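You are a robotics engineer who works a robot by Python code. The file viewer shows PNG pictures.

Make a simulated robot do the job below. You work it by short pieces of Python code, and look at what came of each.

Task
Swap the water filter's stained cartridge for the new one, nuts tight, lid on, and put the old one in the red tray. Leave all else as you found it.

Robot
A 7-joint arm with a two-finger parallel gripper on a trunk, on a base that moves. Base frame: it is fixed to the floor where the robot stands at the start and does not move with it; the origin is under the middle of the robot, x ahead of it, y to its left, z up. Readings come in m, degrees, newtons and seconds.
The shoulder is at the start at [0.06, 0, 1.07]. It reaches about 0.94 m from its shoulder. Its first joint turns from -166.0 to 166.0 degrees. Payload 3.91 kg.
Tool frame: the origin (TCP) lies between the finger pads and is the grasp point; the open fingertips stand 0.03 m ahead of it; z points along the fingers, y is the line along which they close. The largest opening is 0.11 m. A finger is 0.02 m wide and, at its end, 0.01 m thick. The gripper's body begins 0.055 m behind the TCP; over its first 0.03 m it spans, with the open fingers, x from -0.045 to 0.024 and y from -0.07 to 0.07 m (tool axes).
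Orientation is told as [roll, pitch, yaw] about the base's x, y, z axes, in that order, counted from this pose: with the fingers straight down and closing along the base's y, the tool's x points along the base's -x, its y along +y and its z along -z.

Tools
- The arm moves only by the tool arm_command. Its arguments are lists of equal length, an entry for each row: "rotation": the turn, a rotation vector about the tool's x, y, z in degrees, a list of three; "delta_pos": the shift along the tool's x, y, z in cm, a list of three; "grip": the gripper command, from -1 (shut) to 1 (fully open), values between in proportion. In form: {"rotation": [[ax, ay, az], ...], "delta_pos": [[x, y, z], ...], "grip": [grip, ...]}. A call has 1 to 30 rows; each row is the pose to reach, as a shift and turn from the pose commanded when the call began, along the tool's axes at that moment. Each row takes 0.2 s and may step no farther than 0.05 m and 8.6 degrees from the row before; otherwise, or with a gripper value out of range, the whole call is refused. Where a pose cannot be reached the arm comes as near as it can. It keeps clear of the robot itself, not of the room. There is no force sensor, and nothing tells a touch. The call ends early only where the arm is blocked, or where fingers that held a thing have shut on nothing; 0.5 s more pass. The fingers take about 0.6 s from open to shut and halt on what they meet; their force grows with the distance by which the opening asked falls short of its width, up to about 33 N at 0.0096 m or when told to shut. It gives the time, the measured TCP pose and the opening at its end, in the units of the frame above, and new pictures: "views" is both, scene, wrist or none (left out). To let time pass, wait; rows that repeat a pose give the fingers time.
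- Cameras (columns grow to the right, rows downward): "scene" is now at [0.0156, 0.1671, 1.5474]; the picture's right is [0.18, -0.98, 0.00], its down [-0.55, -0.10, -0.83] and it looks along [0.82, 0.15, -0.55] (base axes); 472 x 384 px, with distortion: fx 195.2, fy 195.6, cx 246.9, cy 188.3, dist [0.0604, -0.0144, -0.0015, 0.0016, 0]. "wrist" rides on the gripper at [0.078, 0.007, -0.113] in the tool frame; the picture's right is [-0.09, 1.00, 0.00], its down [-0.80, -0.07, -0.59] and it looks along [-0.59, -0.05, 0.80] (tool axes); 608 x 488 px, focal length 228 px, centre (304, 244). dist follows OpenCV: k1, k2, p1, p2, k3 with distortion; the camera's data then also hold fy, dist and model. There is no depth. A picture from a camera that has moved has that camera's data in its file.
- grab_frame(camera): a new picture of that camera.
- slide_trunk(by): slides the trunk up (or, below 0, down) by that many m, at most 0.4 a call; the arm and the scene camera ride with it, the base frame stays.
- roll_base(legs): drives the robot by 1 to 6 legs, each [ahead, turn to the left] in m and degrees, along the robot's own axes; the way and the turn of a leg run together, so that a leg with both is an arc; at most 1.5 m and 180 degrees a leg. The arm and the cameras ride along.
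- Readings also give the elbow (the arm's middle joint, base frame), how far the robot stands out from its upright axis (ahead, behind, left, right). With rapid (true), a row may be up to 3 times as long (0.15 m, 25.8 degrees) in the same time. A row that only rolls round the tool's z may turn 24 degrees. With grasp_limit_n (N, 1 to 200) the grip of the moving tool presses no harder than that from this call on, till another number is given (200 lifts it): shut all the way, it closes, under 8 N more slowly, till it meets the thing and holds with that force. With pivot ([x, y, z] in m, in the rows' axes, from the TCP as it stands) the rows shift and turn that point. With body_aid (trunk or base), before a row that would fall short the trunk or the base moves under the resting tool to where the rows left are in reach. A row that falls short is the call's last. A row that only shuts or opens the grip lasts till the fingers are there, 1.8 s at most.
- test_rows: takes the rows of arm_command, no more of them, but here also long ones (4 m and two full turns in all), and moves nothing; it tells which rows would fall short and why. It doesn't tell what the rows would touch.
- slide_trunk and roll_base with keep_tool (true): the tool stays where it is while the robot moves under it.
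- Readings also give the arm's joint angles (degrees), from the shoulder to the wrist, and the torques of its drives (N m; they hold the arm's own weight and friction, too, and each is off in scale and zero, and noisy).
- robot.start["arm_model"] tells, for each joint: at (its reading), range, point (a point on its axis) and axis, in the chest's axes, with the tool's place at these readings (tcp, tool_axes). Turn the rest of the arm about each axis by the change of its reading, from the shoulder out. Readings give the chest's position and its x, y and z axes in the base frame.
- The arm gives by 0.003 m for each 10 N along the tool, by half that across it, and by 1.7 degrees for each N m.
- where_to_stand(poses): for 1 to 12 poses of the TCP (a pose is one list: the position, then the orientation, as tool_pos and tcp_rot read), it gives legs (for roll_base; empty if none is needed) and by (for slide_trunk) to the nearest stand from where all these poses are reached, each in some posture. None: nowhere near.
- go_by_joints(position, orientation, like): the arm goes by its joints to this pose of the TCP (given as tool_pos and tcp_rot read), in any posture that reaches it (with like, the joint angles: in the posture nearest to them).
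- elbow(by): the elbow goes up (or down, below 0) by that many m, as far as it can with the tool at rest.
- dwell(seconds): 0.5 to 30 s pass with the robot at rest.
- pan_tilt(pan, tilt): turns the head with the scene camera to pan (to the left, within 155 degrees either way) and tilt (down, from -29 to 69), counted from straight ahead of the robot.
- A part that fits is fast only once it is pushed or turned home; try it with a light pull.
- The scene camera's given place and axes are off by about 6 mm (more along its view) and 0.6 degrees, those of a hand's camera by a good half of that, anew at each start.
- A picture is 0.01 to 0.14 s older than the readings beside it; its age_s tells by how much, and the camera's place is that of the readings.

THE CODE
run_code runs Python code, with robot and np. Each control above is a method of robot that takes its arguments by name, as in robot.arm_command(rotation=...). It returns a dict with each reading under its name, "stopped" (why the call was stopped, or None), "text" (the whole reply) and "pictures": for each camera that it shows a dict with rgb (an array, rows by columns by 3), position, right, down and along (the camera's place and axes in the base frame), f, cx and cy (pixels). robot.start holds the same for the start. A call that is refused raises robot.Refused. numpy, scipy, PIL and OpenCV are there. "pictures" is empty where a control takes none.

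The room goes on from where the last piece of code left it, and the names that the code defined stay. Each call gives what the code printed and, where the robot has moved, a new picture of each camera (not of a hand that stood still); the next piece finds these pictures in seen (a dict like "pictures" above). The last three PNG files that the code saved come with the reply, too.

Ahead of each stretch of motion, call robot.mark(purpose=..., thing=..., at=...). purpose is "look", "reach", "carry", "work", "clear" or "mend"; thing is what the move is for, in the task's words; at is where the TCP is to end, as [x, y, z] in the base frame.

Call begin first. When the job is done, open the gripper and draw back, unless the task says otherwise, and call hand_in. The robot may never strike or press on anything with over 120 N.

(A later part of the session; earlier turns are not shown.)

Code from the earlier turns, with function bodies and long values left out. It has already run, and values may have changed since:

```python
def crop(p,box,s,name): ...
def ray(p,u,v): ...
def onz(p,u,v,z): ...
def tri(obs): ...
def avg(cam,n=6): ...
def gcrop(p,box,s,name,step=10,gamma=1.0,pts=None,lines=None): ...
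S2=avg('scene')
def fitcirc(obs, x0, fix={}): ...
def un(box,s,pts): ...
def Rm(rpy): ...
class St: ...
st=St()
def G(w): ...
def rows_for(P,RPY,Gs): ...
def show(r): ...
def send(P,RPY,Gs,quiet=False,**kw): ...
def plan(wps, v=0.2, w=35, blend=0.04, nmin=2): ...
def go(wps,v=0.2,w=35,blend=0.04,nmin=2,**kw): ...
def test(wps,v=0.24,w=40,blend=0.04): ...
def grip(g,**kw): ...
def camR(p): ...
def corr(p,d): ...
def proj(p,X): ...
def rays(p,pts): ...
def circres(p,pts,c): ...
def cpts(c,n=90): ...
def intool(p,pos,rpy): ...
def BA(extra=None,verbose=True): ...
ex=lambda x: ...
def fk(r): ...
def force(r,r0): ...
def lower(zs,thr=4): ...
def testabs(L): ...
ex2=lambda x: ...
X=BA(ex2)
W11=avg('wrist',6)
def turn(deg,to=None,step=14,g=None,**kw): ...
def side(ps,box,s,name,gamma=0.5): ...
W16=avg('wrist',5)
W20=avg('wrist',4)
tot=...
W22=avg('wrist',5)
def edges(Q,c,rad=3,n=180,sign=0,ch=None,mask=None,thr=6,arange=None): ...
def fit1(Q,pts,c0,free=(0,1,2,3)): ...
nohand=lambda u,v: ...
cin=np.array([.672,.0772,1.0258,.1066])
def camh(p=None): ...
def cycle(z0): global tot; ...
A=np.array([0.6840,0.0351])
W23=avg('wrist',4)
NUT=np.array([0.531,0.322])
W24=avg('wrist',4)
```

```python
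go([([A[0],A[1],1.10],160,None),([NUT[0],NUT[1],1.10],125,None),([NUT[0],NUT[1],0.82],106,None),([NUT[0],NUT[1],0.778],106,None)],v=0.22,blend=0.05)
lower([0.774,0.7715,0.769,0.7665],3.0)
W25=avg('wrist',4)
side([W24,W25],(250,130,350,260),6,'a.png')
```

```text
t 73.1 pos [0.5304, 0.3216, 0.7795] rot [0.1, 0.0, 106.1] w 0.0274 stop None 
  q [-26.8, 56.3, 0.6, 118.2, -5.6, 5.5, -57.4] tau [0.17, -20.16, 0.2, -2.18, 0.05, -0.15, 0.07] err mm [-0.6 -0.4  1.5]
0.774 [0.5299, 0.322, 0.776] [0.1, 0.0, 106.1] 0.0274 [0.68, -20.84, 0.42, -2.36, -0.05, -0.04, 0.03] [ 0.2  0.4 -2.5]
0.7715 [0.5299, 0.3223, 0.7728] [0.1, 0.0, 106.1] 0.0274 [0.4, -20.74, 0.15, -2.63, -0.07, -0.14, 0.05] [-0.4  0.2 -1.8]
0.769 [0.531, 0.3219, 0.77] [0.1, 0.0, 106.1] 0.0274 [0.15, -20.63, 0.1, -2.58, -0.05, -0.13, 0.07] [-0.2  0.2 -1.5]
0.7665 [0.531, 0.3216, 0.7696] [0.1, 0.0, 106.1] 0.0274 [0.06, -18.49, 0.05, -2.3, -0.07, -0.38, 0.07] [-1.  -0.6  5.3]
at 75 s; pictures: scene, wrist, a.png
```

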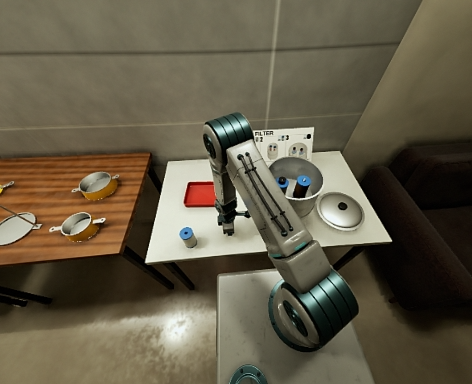

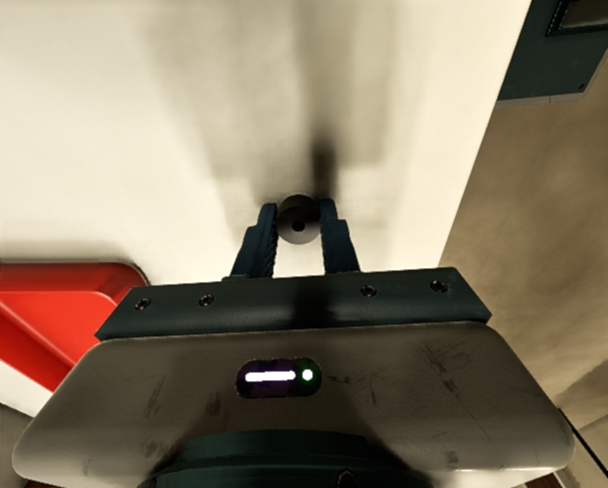

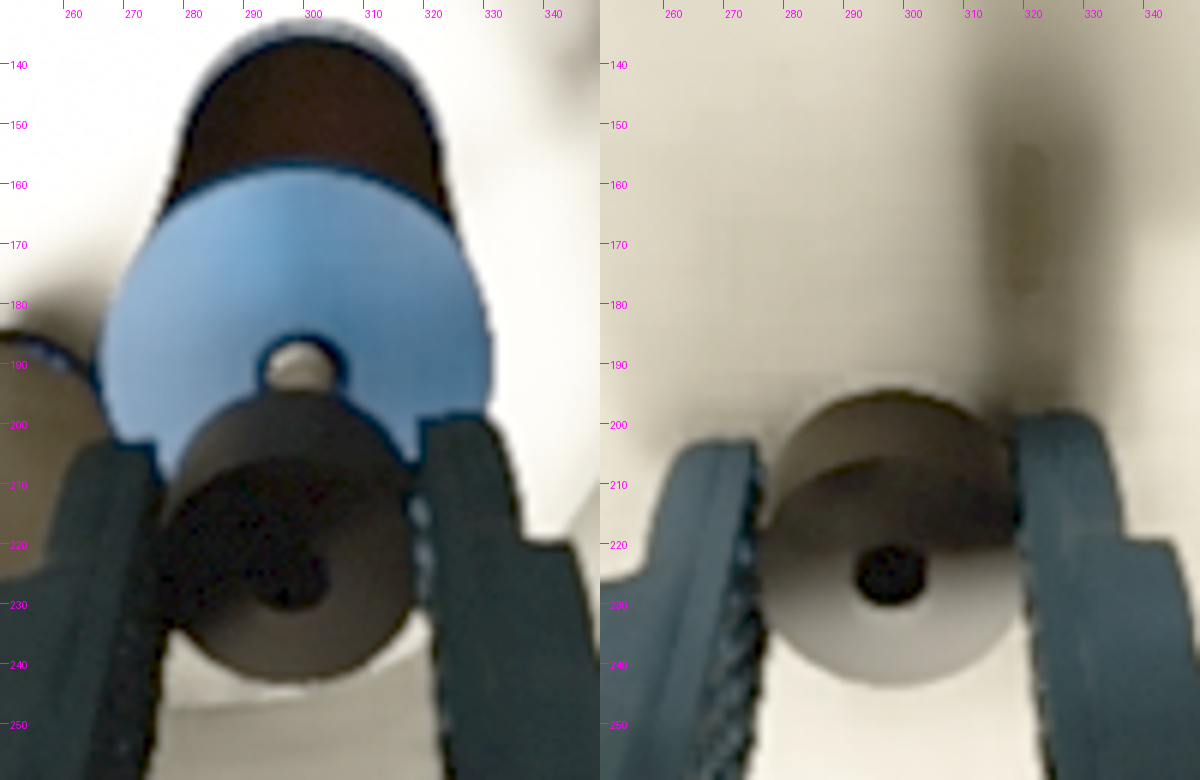

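```python
robot.mark(purpose="clear",thing="nut",at=[0.531,0.322,0.85])
send([[NUT[0],NUT[1],0.768]]*2,[st.rpy]*2,[G(0.05)]*2)
W26=avg('wrist',3)
robot.mark(purpose="reach",thing="stained cartridge",at=[0.684,0.035,0.988])
go([([NUT[0],NUT[1],1.10],106,G(0.06)),([A[0],A[1],1.10],106,G(0.078)),([A[0],A[1],1.055],106,G(0.078))],v=0.24,blend=0.05)
W27=avg('wrist',5);r27=st.r
side([W26,W27],(240,120,360,260),5.5,'a.png')
print(camh(W27))
```

```text
t 75.9 pos [0.5316, 0.3229, 0.7706] rot [0.1, 0.0, 106.1] w 0.0502 stop None 
  q [-26.9, 57.7, 0.5, 117.3, -5.7, 4.9, -57.3] tau [0.59, -18.49, 1.11, -1.67, -0.06, 0.21, 0.01] err mm [0.6 0.9 2.6]
t 79.5 pos [0.6849, 0.034, 1.0548] rot [0.0, -0.2, 105.7] w 0.0774 stop None 
  q [9.6, 22.8, -8.9, 113.5, 5.1, 44.3, -111.2] tau [0.25, -17.1, -0.39, -6.95, -0.16, -0.16, 0.1] err mm [ 0.9 -1.1 -0.2]
(np.float64(0.1369980035484888), array([0.6716, 0.0774, 1.0257, 0.1066]), 0.1, 142)
at 80 s; pictures: scene, wrist, a.png
```

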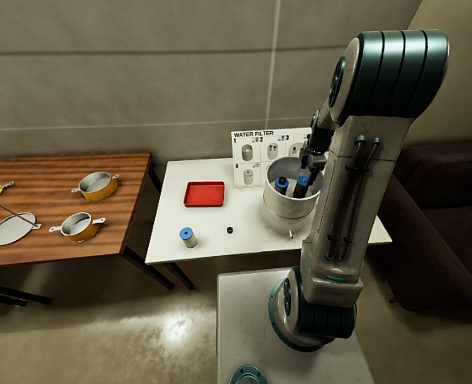

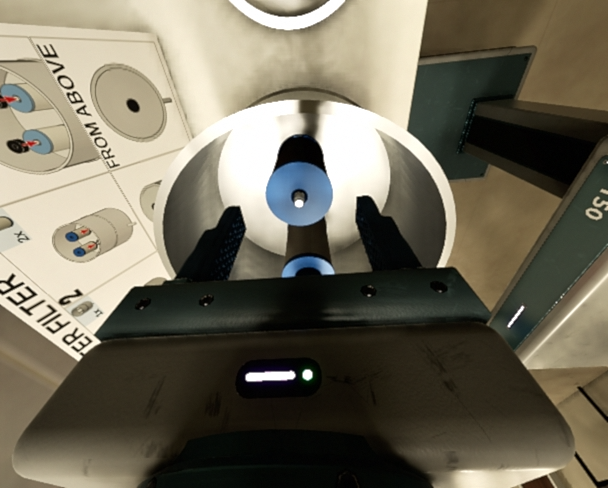

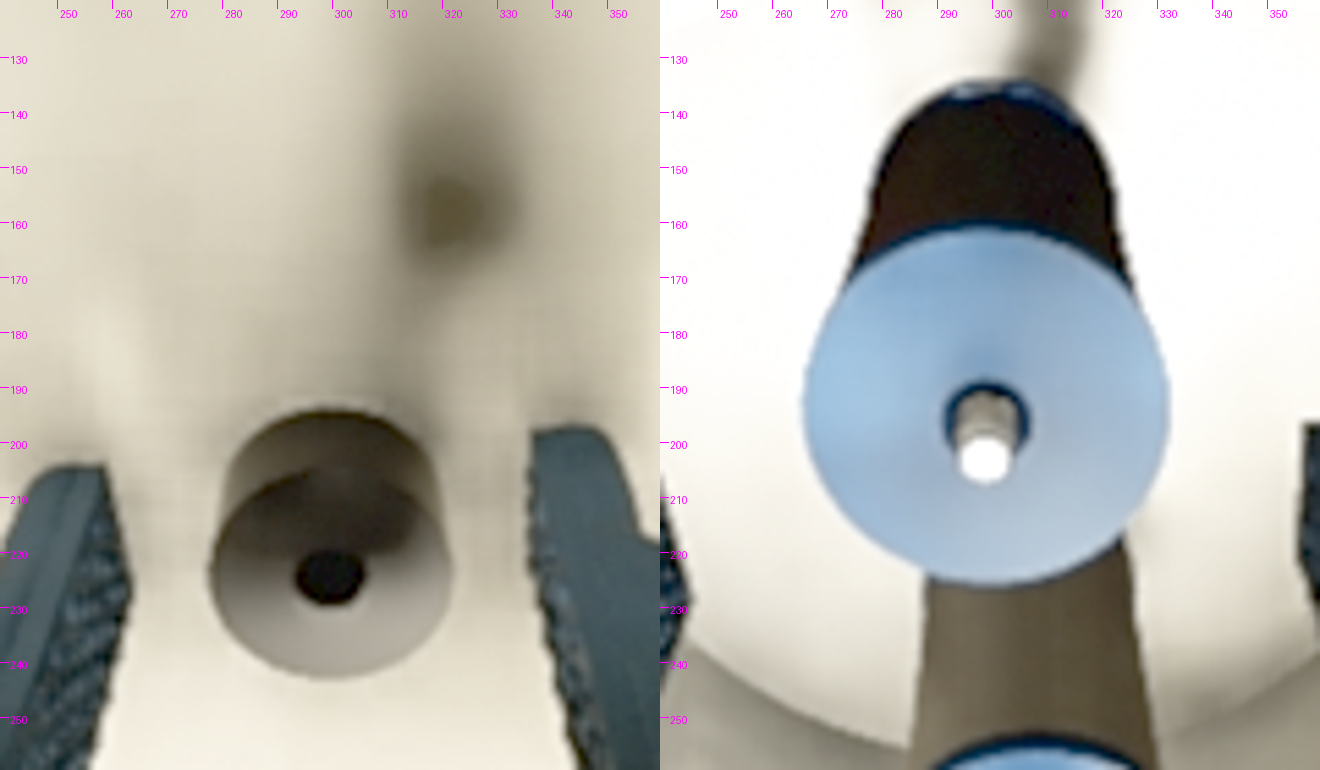

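```python
Q=corr(W27,X['W'])
print(onz(Q,298.7,203.3,1.0065),onz(Q,299,195.6,0.9925))
c=[.684,.034,.9925,.0275]
for rad in (4,2): c,e,n=fit1(Q,edges(Q,c,rad,120,ch=[-1,0,1],sign=-1,thr=4),c,(0,1,3))
print(c,e,n)
go([([0.6838,0.0347,0.988],106,None)],v=0.1)
W28=avg('wrist',4);r28=st.r
grip(-1);print(force(st.r,r28))
W29=avg('wrist',4);r29=st.r
side([W28,W29],(220,130,380,290),4,'a.png')
```

```text
[0.6842 0.034  1.0065] [0.6842 0.0342 0.9925]
[0.684  0.0345 0.9925 0.0272] 0.45 120
t 81.2 pos [0.6846, 0.0343, 0.9893] rot [0.0, -0.1, 105.7] w 0.0774 stop None 
  q [11.1, 29.9, -7.1, 115.7, 6.4, 34.8, -112.3] tau [0.44, -17.76, -0.45, -6.51, -0.07, -0.06, 0.07] err mm [ 0.8 -0.4  1.3]
t 82.2 pos [0.6842, 0.0343, 0.9893] rot [0.3, 0.0, 105.8] w 0.0537 stop None 
  q [11.0, 30.0, -7.1, 115.7, 6.3, 35.0, -112.1] tau [0.7, -17.59, -0.16, -6.38, -0.03, -0.08, 0.0] err mm [ 0.4 -0.4  1.3]
[-0.1108 -0.2405  0.6563]
at 82 s; pictures: scene, wrist, a.png
```

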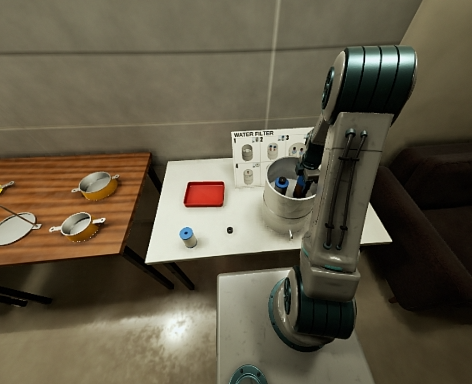

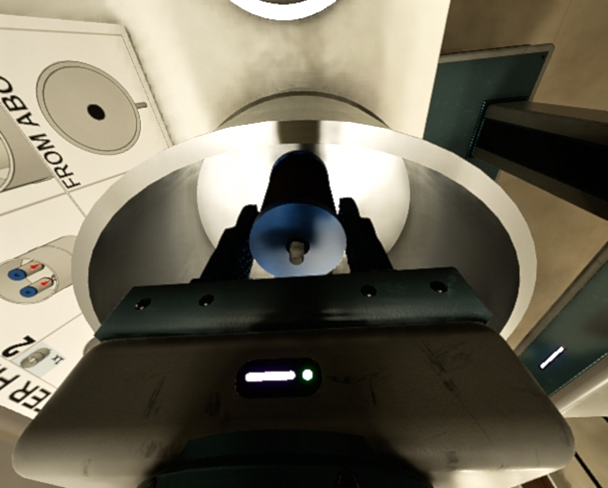

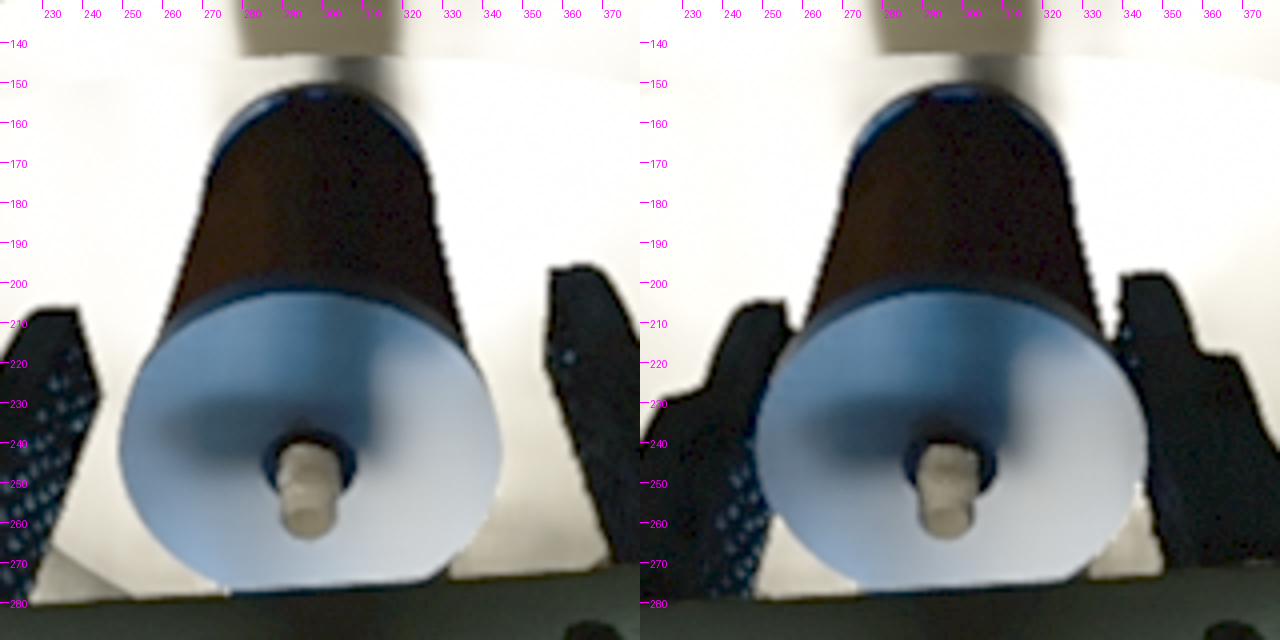

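```python
Sx=corr(S2,X['S'])
tc=[onz(Sx,u,v,0.766) for u,v in ((183.3,203.3),(187.7,181.3),(224,181),(223,203))];print(tc,np.mean(tc,0))
TR=np.mean(tc,0)[:2]
robot.mark(purpose="carry",thing="stained cartridge",at=[float(TR[0]),float(TR[1]),0.838])
go([([0.6838,0.0347,1.000],106,None)],v=0.03);F=force(st.r,r29);print(F)
W30=avg('wrist',3);print(camh(W29),camh(W30))
if abs(F[2])<6 and camh(W30)[1][2]<1.029:
    go([([0.6838,0.0347,1.125],106,None)],v=0.09)
W31=avg('wrist',5);r31=st.r
side([W30,W31],(220,110,380,290),4,'a.png')
```

```text
[array([0.6156, 0.5808, 0.766 ]), array([0.7564, 0.6128, 0.766 ]), array([0.7976, 0.4176, 0.766 ]), array([0.6559, 0.3846, 0.766 ])] [0.7064 0.4989 0.766 ]
t 83.3 pos [0.6845, 0.0346, 1.0009] rot [0.3, -0.1, 105.8] w 0.0537 stop None 
  q [11.0, 28.5, -7.3, 115.4, 5.9, 36.7, -111.9] tau [0.18, -18.77, -0.36, -6.78, -0.06, -0.15, 0.05] err mm [ 0.7 -0.1  0.9]
[-0.2792  0.0485 -1.8325]
(np.float64(0.07027046672981019), array([0.6717, 0.078 , 1.0248, 0.1066]), 0.12, 79) (np.float64(0.0825035731939412), array([0.671 , 0.0784, 1.026 , 0.1066]), 0.12, 88)
t 85.5 pos [0.6837, 0.0331, 1.1254] rot [0.3, 0.0, 105.8] w 0.0537 stop None 
  q [8.6, 16.7, -9.9, 109.0, 3.5, 54.8, -109.9] tau [0.55, -16.85, -0.11, -8.62, -0.08, -0.08, 0.02] err mm [-0.1 -1.6  0.4]
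at 86 s; pictures: scene, wrist, a.png
```

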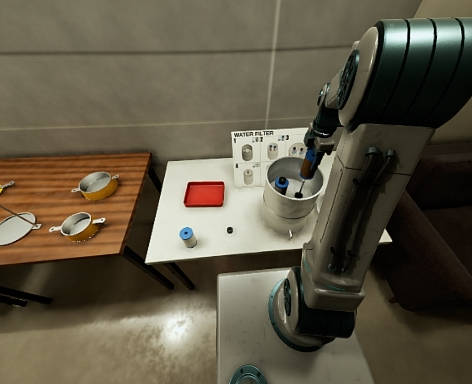

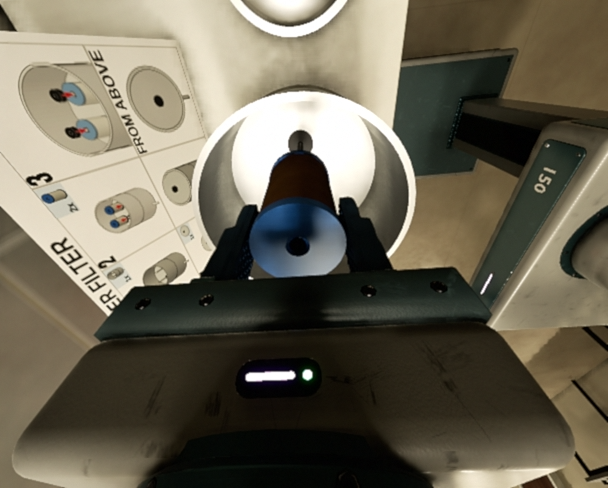

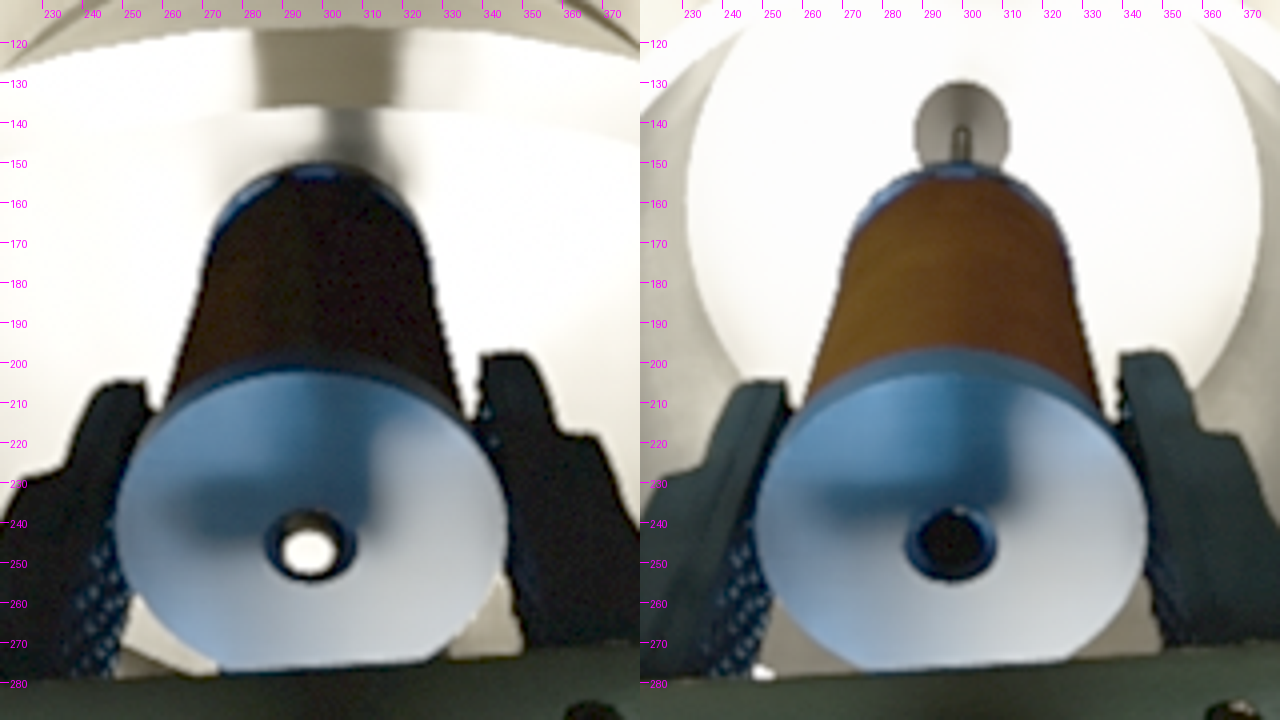

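```python
TR=np.array([0.702,0.503])
wp=[([0.6838,0.0347,1.165],106,None),([TR[0],TR[1],1.165],106,None),([TR[0],TR[1],0.843],106,None)]
test(wp)
go(wp,v=0.23,blend=0.10)
lower([0.839,0.836,0.8335,0.831,0.8285,0.826],2.8)
W32=avg('wrist',3)
```

```text
every row is in reach
t 89.7 pos [0.7007, 0.5037, 0.8435] rot [0.2, 0.0, 105.8] w 0.0537 stop None 
  q [-28.3, 69.2, 0.4, 61.8, -0.2, 49.1, -61.1] tau [0.26, -29.5, 0.29, -8.19, -0.06, -0.11, 0.07] err mm [-1.3  0.7  0.5]
0.839 [0.7021, 0.502, 0.8406] [0.2, 0.0, 105.8] 0.0537 [0.73, -29.23, 0.43, -8.16, -0.06, -0.1, 0.0] [-0.1  0.1  0.2]
0.836 [0.7018, 0.504, 0.8359] [0.3, 0.0, 105.8] 0.0537 [0.52, -29.07, 0.43, -8.63, -0.07, -0.11, 0.06] [-0.1 -0.  -0.2]
0.8335 [0.7017, 0.5035, 0.8345] [0.3, 0.0, 105.8] 0.0537 [0.69, -28.4, 0.5, -8.24, -0.07, -0.15, 0.03] [-0.2 -0.1  1.1]
0.831 [0.7018, 0.5035, 0.8344] [0.3, 0.0, 105.8] 0.0537 [0.67, -26.07, 0.69, -7.77, 0.0, -0.28, -0.01] [-0.5 -0.8  4.4]
at 92 s; pictures: scene, wrist
```

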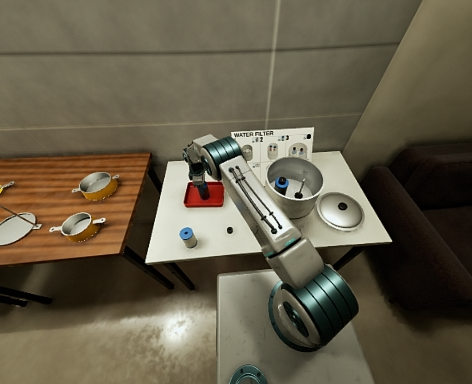

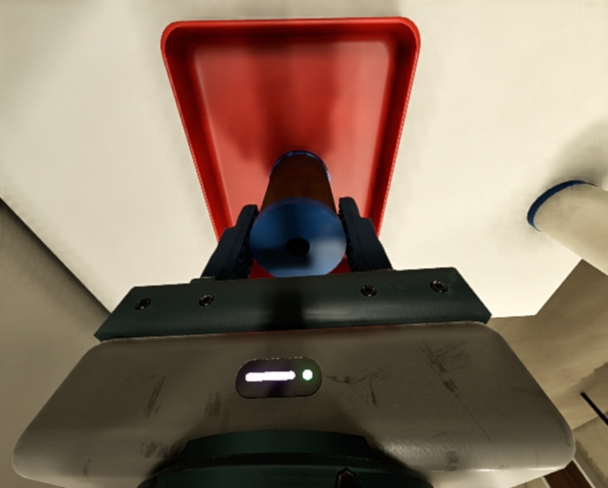

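```python
robot.mark(purpose="clear",thing="stained cartridge",at=[0.702,0.503,0.92])
send([[TR[0],TR[1],0.8325]]*2,[st.rpy]*2,[G(0.08)]*2)
N=np.array([0.441,0.4805])
robot.mark(purpose="reach",thing="new cartridge",at=[0.441,0.48,0.832])
go([([TR[0],TR[1],0.93],106,None),([N[0],N[1],0.93],106,None),([N[0],N[1],0.885],106,None)],v=0.2,blend=0.035)
W33=avg('wrist',5);r33=st.r
Q=corr(W33,X['W'])
c=[N[0],N[1],.8355,.0272]
for rad in (8,4,2): c,e,n=fit1(Q,edges(Q,c,rad,120,ch=[-1,0,1],sign=-1,thr=4),c,(0,1,3))
print(c,e,n);cN=c
print(fit1(Q,edges(Q,c,2,120,ch=[-1,0,1],sign=-1,thr=4),[c[0],c[1],c[2],.0272],(0,1,2)))
gcrop(W33,(230,120,370,260),7,'a.png',gamma=.6,pts=proj(Q,cpts(c,40)))
```

```text
t 92.8 pos [0.7017, 0.5028, 0.8326] rot [-0.1, -0.1, 105.9] w 0.0797 stop None 
  q [-28.4, 70.3, 0.3, 61.4, -0.4, 48.1, -60.9] tau [0.64, -28.13, 0.32, -7.53, -0.06, -0.09, 0.0] err mm [-0.3 -0.2  0.1]
t 95.7 pos [0.4426, 0.4796, 0.8871] rot [-0.1, -0.1, 105.9] w 0.0797 stop None 
  q [-49.2, 45.5, -0.8, 108.5, 1.1, 25.9, -42.1] tau [0.29, -21.8, 0.14, -5.14, -0.06, 0.02, 0.06] err mm [ 1.6 -0.9  2.1]
[0.4418 0.4812 0.8355 0.0271] 0.31 119
(array([0.4417, 0.4815, 0.8349, 0.0272]), 0.32, 118)
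at 96 s; pictures: scene, wrist, a.png
```

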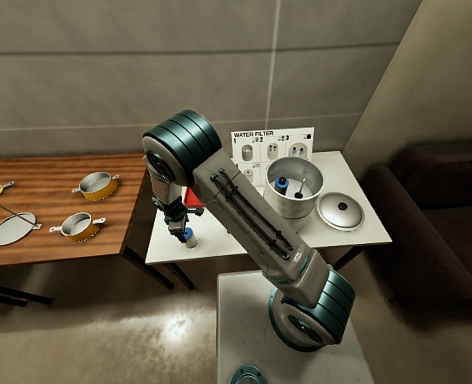

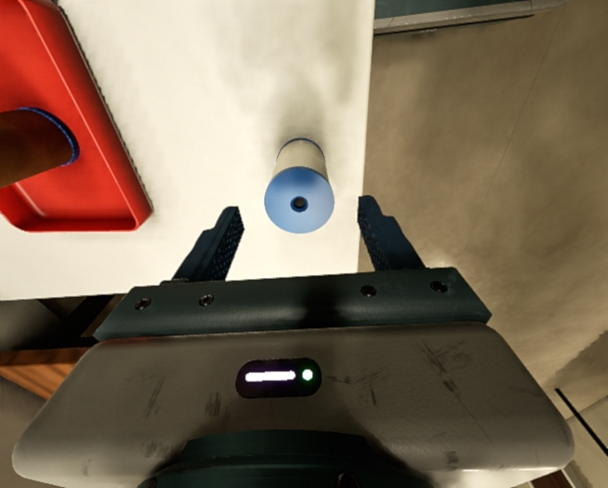

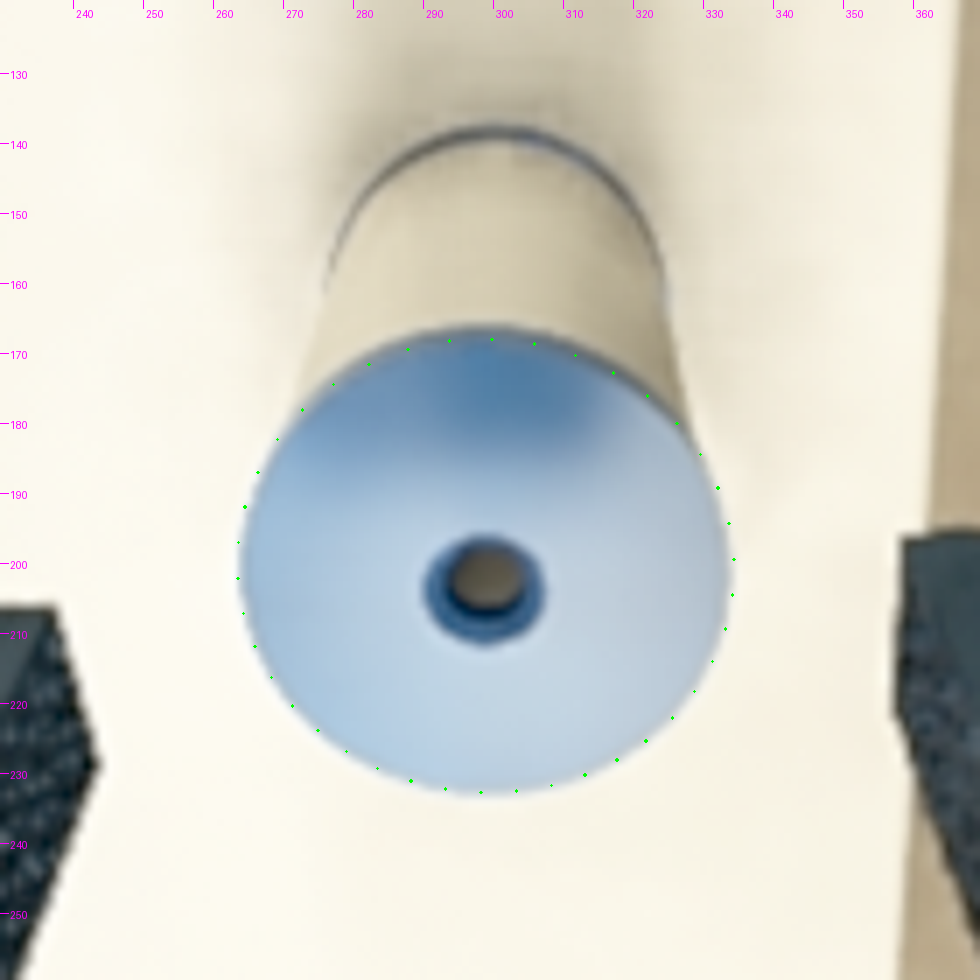

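```python
N=np.array([0.4415,0.4816])
go([([N[0],N[1],0.831],106,G(0.074))],v=0.1)
W34=avg('wrist',3)
grip(-1)
W35=avg('wrist',5)
side([W31,W34,W35],(235,130,360,290),3.6,'a.png')
```

```text
t 96.9 pos [0.4423, 0.4825, 0.8319] rot [0.0, 0.0, 105.9] w 0.0737 stop None 
  q [-49.0, 52.7, -0.5, 106.0, 0.8, 21.2, -41.8] tau [0.56, -21.93, 0.19, -5.02, 0.02, -0.15, 0.06] err mm [0.8 0.9 0.9]
t 97.9 pos [0.4421, 0.4828, 0.8317] rot [-0.1, 0.1, 105.8] w 0.053 stop None 
  q [-49.1, 52.8, -0.5, 106.0, 0.8, 21.3, -41.7] tau [0.53, -23.07, 0.18, -4.92, -0.05, -0.08, 0.05] err mm [0.6 1.2 0.7]
at 98 s; pictures: scene, wrist, a.png
```

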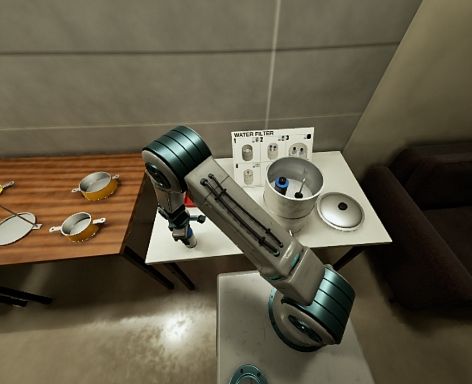

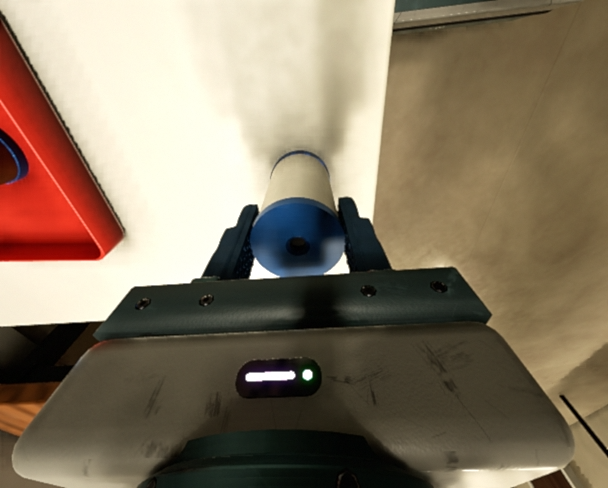

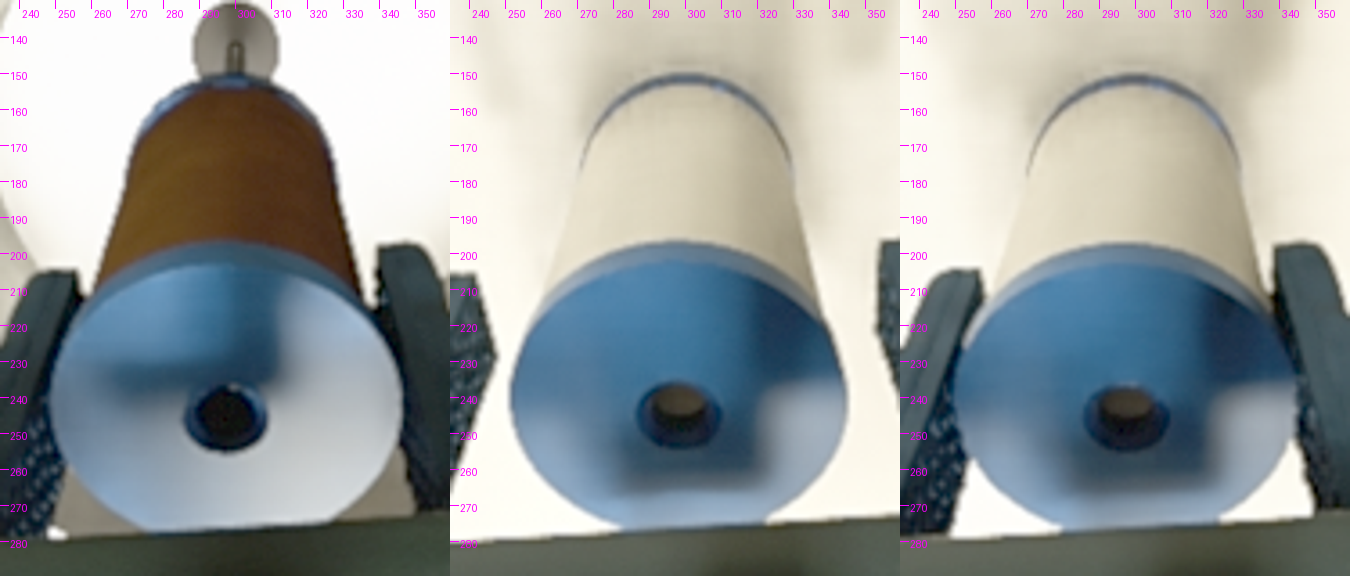

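```python
robot.mark(purpose="carry",thing="new cartridge",at=[0.684,0.035,0.988])
go([([N[0],N[1],0.92],106,None),([0.52,0.33,1.17],106,None),([0.6838,0.0347,1.17],106,None),([0.6838,0.0347,1.125],106,None)],v=0.22,blend=0.05)
W36=avg('wrist',6);r36=st.r;S36=avg('scene',4)
print(camh(W31),camh(W36))
side([W31,W36],(255,120,345,260),7,'a.png',gamma=1)
```

```text
t 102.3 pos [0.6846, 0.0336, 1.1262] rot [0.0, -0.1, 105.8] w 0.053 stop None 
  q [-1.6, 17.6, -22.2, 109.0, 8.2, 55.0, -114.2] tau [0.27, -16.34, -0.86, -8.93, -0.15, 0.0, 0.07] err mm [ 0.8 -1.1  1.2]
(np.float64(0.20781118624831607), array([0.6712, 0.0773, 1.0261, 0.1066]), 0.11, 186) (np.float64(0.207656438051959), array([0.6716, 0.0787, 1.026 , 0.1066]), 0.11, 189)
at 102 s; pictures: scene, wrist, a.png
```

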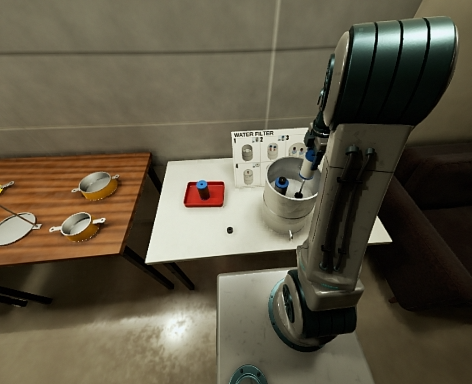

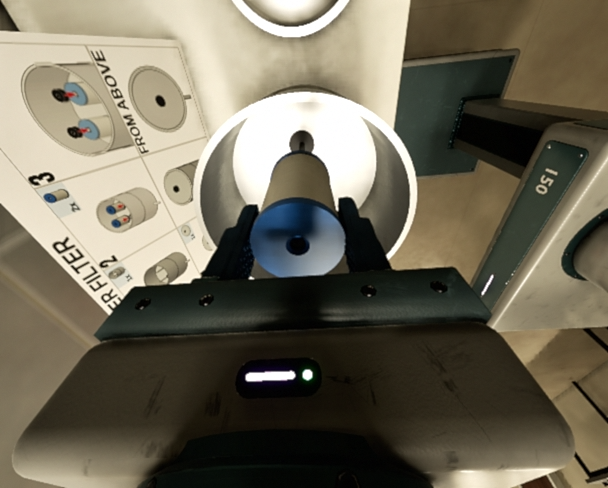

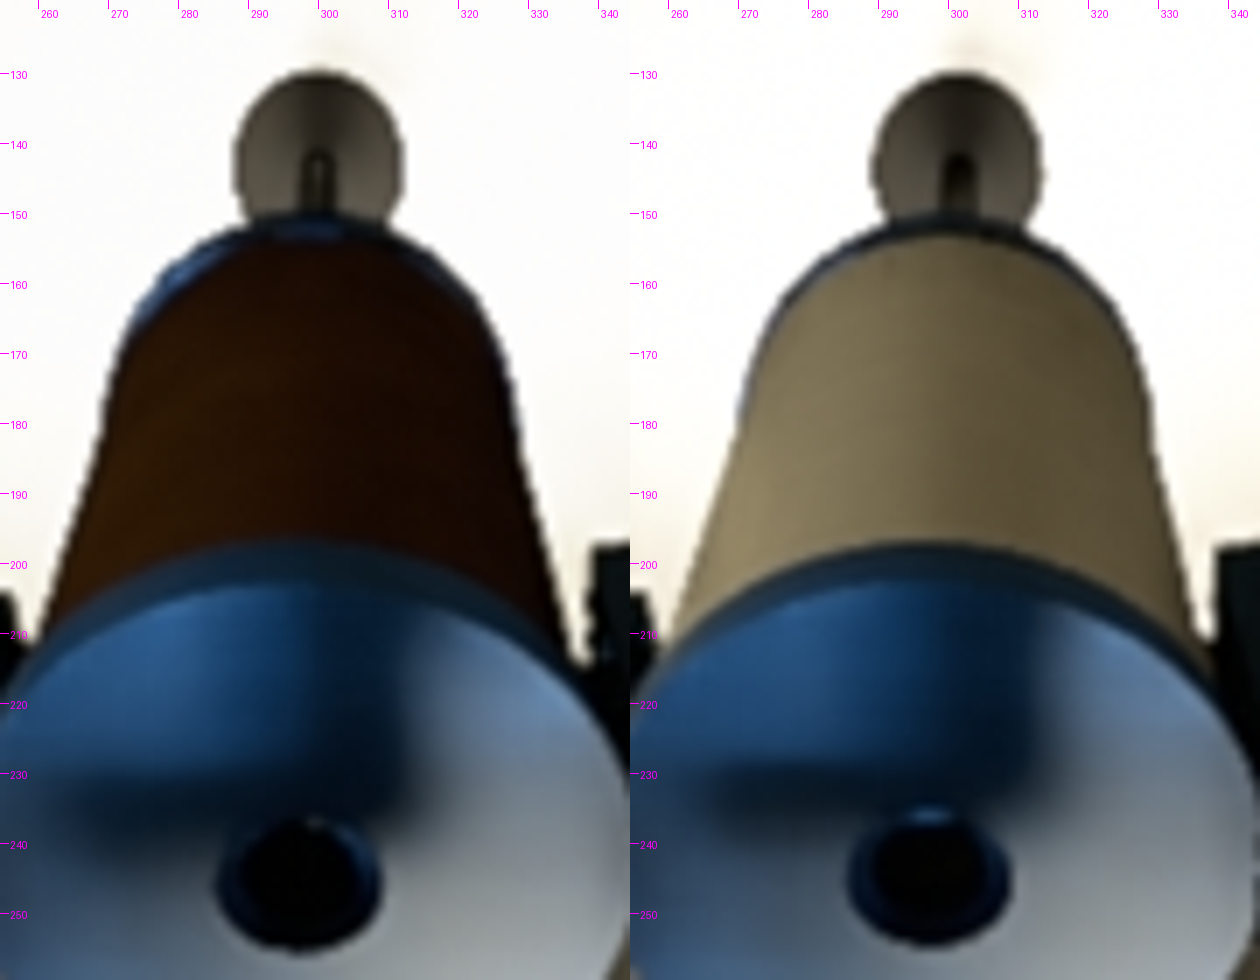

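```python
for nm,zb in (('W29',0.8925),('W31',1.029),('W36',1.029)):
    p=globals()[nm];Q=corr(p,X['W']);h=camh(p)
    zb=Q['position'][2]-0.2035
    c=[.684,.0345,zb,.027]
    for rad in (3,2): c,e,n=fit1(Q,edges(Q,c,rad,120,sign=1,mask=lambda u,v:v<176),c,(0,1))
    print(nm,c,e,n,'rel rim',(c[:2]-h[1][:2])*1000)
```

```text
W29 [0.6841 0.0355 0.8916 0.027 ] 0.15 52 rel rim [ 12.3907 -42.4806]
W31 [0.6835 0.0345 1.0304 0.027 ] 0.29 53 rel rim [ 12.289  -42.8773]
W36 [0.6845 0.0359 1.0301 0.027 ] 0.26 52 rel rim [ 12.8817 -42.7578]
at 102 s; pictures: none, as the robot has not moved
```

```python
B=np.array([0.6834,0.0347])
go([([B[0],B[1],1.098],106,None)],v=0.04);F=force(st.r,r36);print(F)
if F[2]<4:
    go([([B[0],B[1],1.088],106,None)],v=0.04);F=force(st.r,r36);print(F)
    if F[2]<5:
        go([([0.6838,0.0347,0.994],106,None)],v=0.08);print(force(st.r,r29))
W37=avg('wrist',4)
side([W29,W37],(240,130,360,290),5,'a.png',gamma=.7)
```

```text
t 103.8 pos [0.6845, 0.0338, 1.099] rot [0.0, -0.1, 105.8] w 0.053 stop None 
  q [-0.8, 19.9, -21.4, 111.0, 9.3, 50.8, -115.2] tau [0.85, -16.18, -0.88, -8.42, -0.02, -0.17, 0.01] err mm [ 1.1 -0.9  1. ]
[-0.8197 -0.2119  1.96  ]
t 104.5 pos [0.6853, 0.0343, 1.0888] rot [0.0, -0.1, 105.8] w 0.053 stop None 
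  q [-0.5, 20.7, -21.1, 111.5, 9.8, 49.5, -115.5] tau [0.82, -16.41, -0.92, -8.11, 0.01, -0.16, 0.0] err mm [ 1.9 -0.4  0.8]
[-0.7391 -0.3117  2.3659]
t 106.5 pos [0.6841, 0.0334, 0.9944] rot [0.0, -0.1, 105.8] w 0.053 stop None 
  q [3.4, 30.2, -16.6, 115.6, 14.2, 36.2, -119.3] tau [0.62, -18.82, -1.12, -6.6, -0.04, -0.12, 0.05] err mm [ 0.3 -1.3  0.4]
[ 0.0026  0.6025 -2.1838]
at 107 s; pictures: scene, wrist, a.png
```

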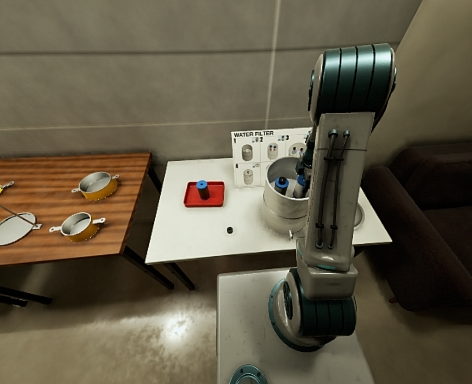

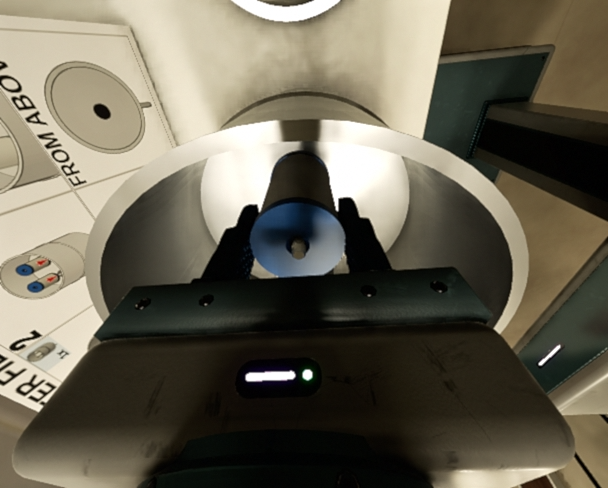

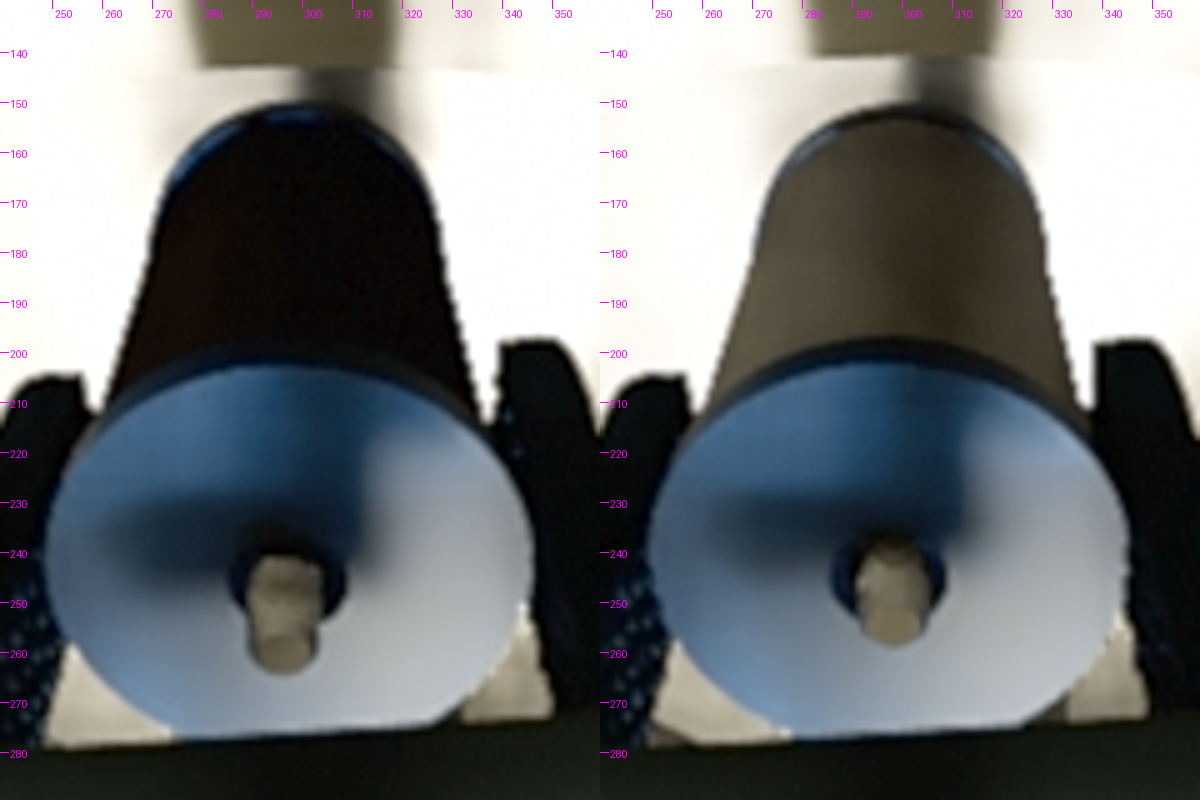

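```python
r37=st.r
go([([0.6836,0.0347,0.9845],106,None)],v=0.03);print(force(st.r,r37))
W38=avg('wrist',4);print(camh(W29),camh(W38))
side([W29,W38],(240,130,360,290),5,'a.png',gamma=.7)
```

```text
t 107.2 pos [0.685, 0.0335, 0.9894] rot [0.0, 0.0, 105.8] w 0.053 stop None 
  q [2.4, 31.0, -17.8, 115.5, 15.7, 35.7, -120.5] tau [0.5, -13.66, -1.1, -4.57, -0.18, -0.45, 0.07] err mm [ 1.4 -1.2  4.9]
[-1.3669  1.1637 11.8101]
(np.float64(0.07027046672981019), array([0.6717, 0.078 , 1.0248, 0.1066]), 0.12, 79) (np.float64(0.07178196542416071), array([0.6706, 0.0773, 1.026 , 0.1066]), 0.11, 78)
at 107 s; pictures: scene, wrist, a.png
```

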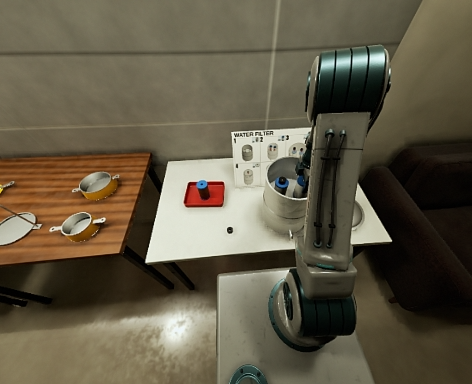

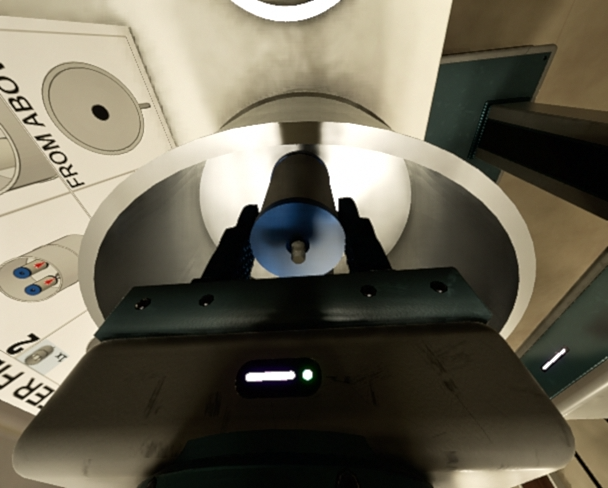

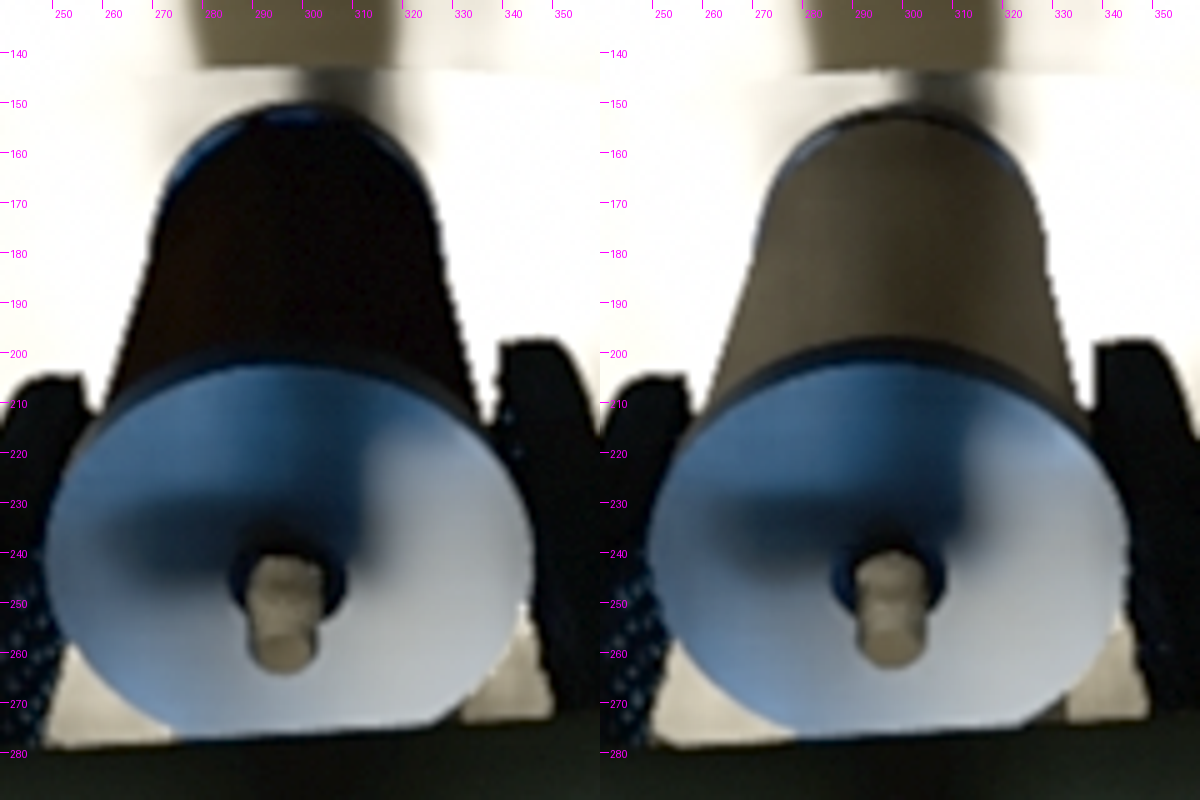

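```python
robot.mark(purpose="clear",thing="new cartridge",at=[0.684,0.035,1.10])
send([[0.6836,0.0347,0.987]]*2,[st.rpy]*2,[G(0.076)]*2)
W39=avg('wrist',4)
robot.mark(purpose="reach",thing="nut",at=[0.531,0.322,0.772])
go([([0.6836,0.0347,1.10],106,None),([NUT[0],NUT[1],1.10],106,G(0.06)),([NUT[0],NUT[1],0.805],106,G(0.05))],v=0.24,blend=0.05)
W40=avg('wrist',5)
side([W28,W39],(240,130,360,290),5,'a.png',gamma=.7)
side([W26,W40],(260,160,340,260),7,'b.png',gamma=.7)
print(camh(W28),camh(W39))
```

```text
t 107.9 pos [0.6834, 0.0334, 0.9872] rot [0.1, 0.0, 105.8] w 0.0759 stop None 
  q [2.5, 31.0, -17.7, 115.9, 15.8, 35.3, -120.5] tau [0.87, -17.97, -1.1, -5.99, -0.08, -0.17, 0.01] err mm [-0.2 -1.3  0.2]
t 111.8 pos [0.531, 0.3211, 0.8057] rot [0.1, -0.1, 106.3] w 0.0519 stop None 
  q [-27.9, 52.2, -1.0, 119.8, 7.4, 8.1, -70.3] tau [0.86, -20.64, 0.26, -2.43, -0.04, -0.15, 0.0] err mm [ 0.  -0.9  0.7]
(np.float64(0.07038282804539331), array([0.6718, 0.0769, 1.0252, 0.1066]), 0.16, 79) (np.float64(0.06914438929717814), array([0.6712, 0.0779, 1.0258, 0.1066]), 0.13, 77)
at 112 s; pictures: scene, wrist, a.png, b.png
```

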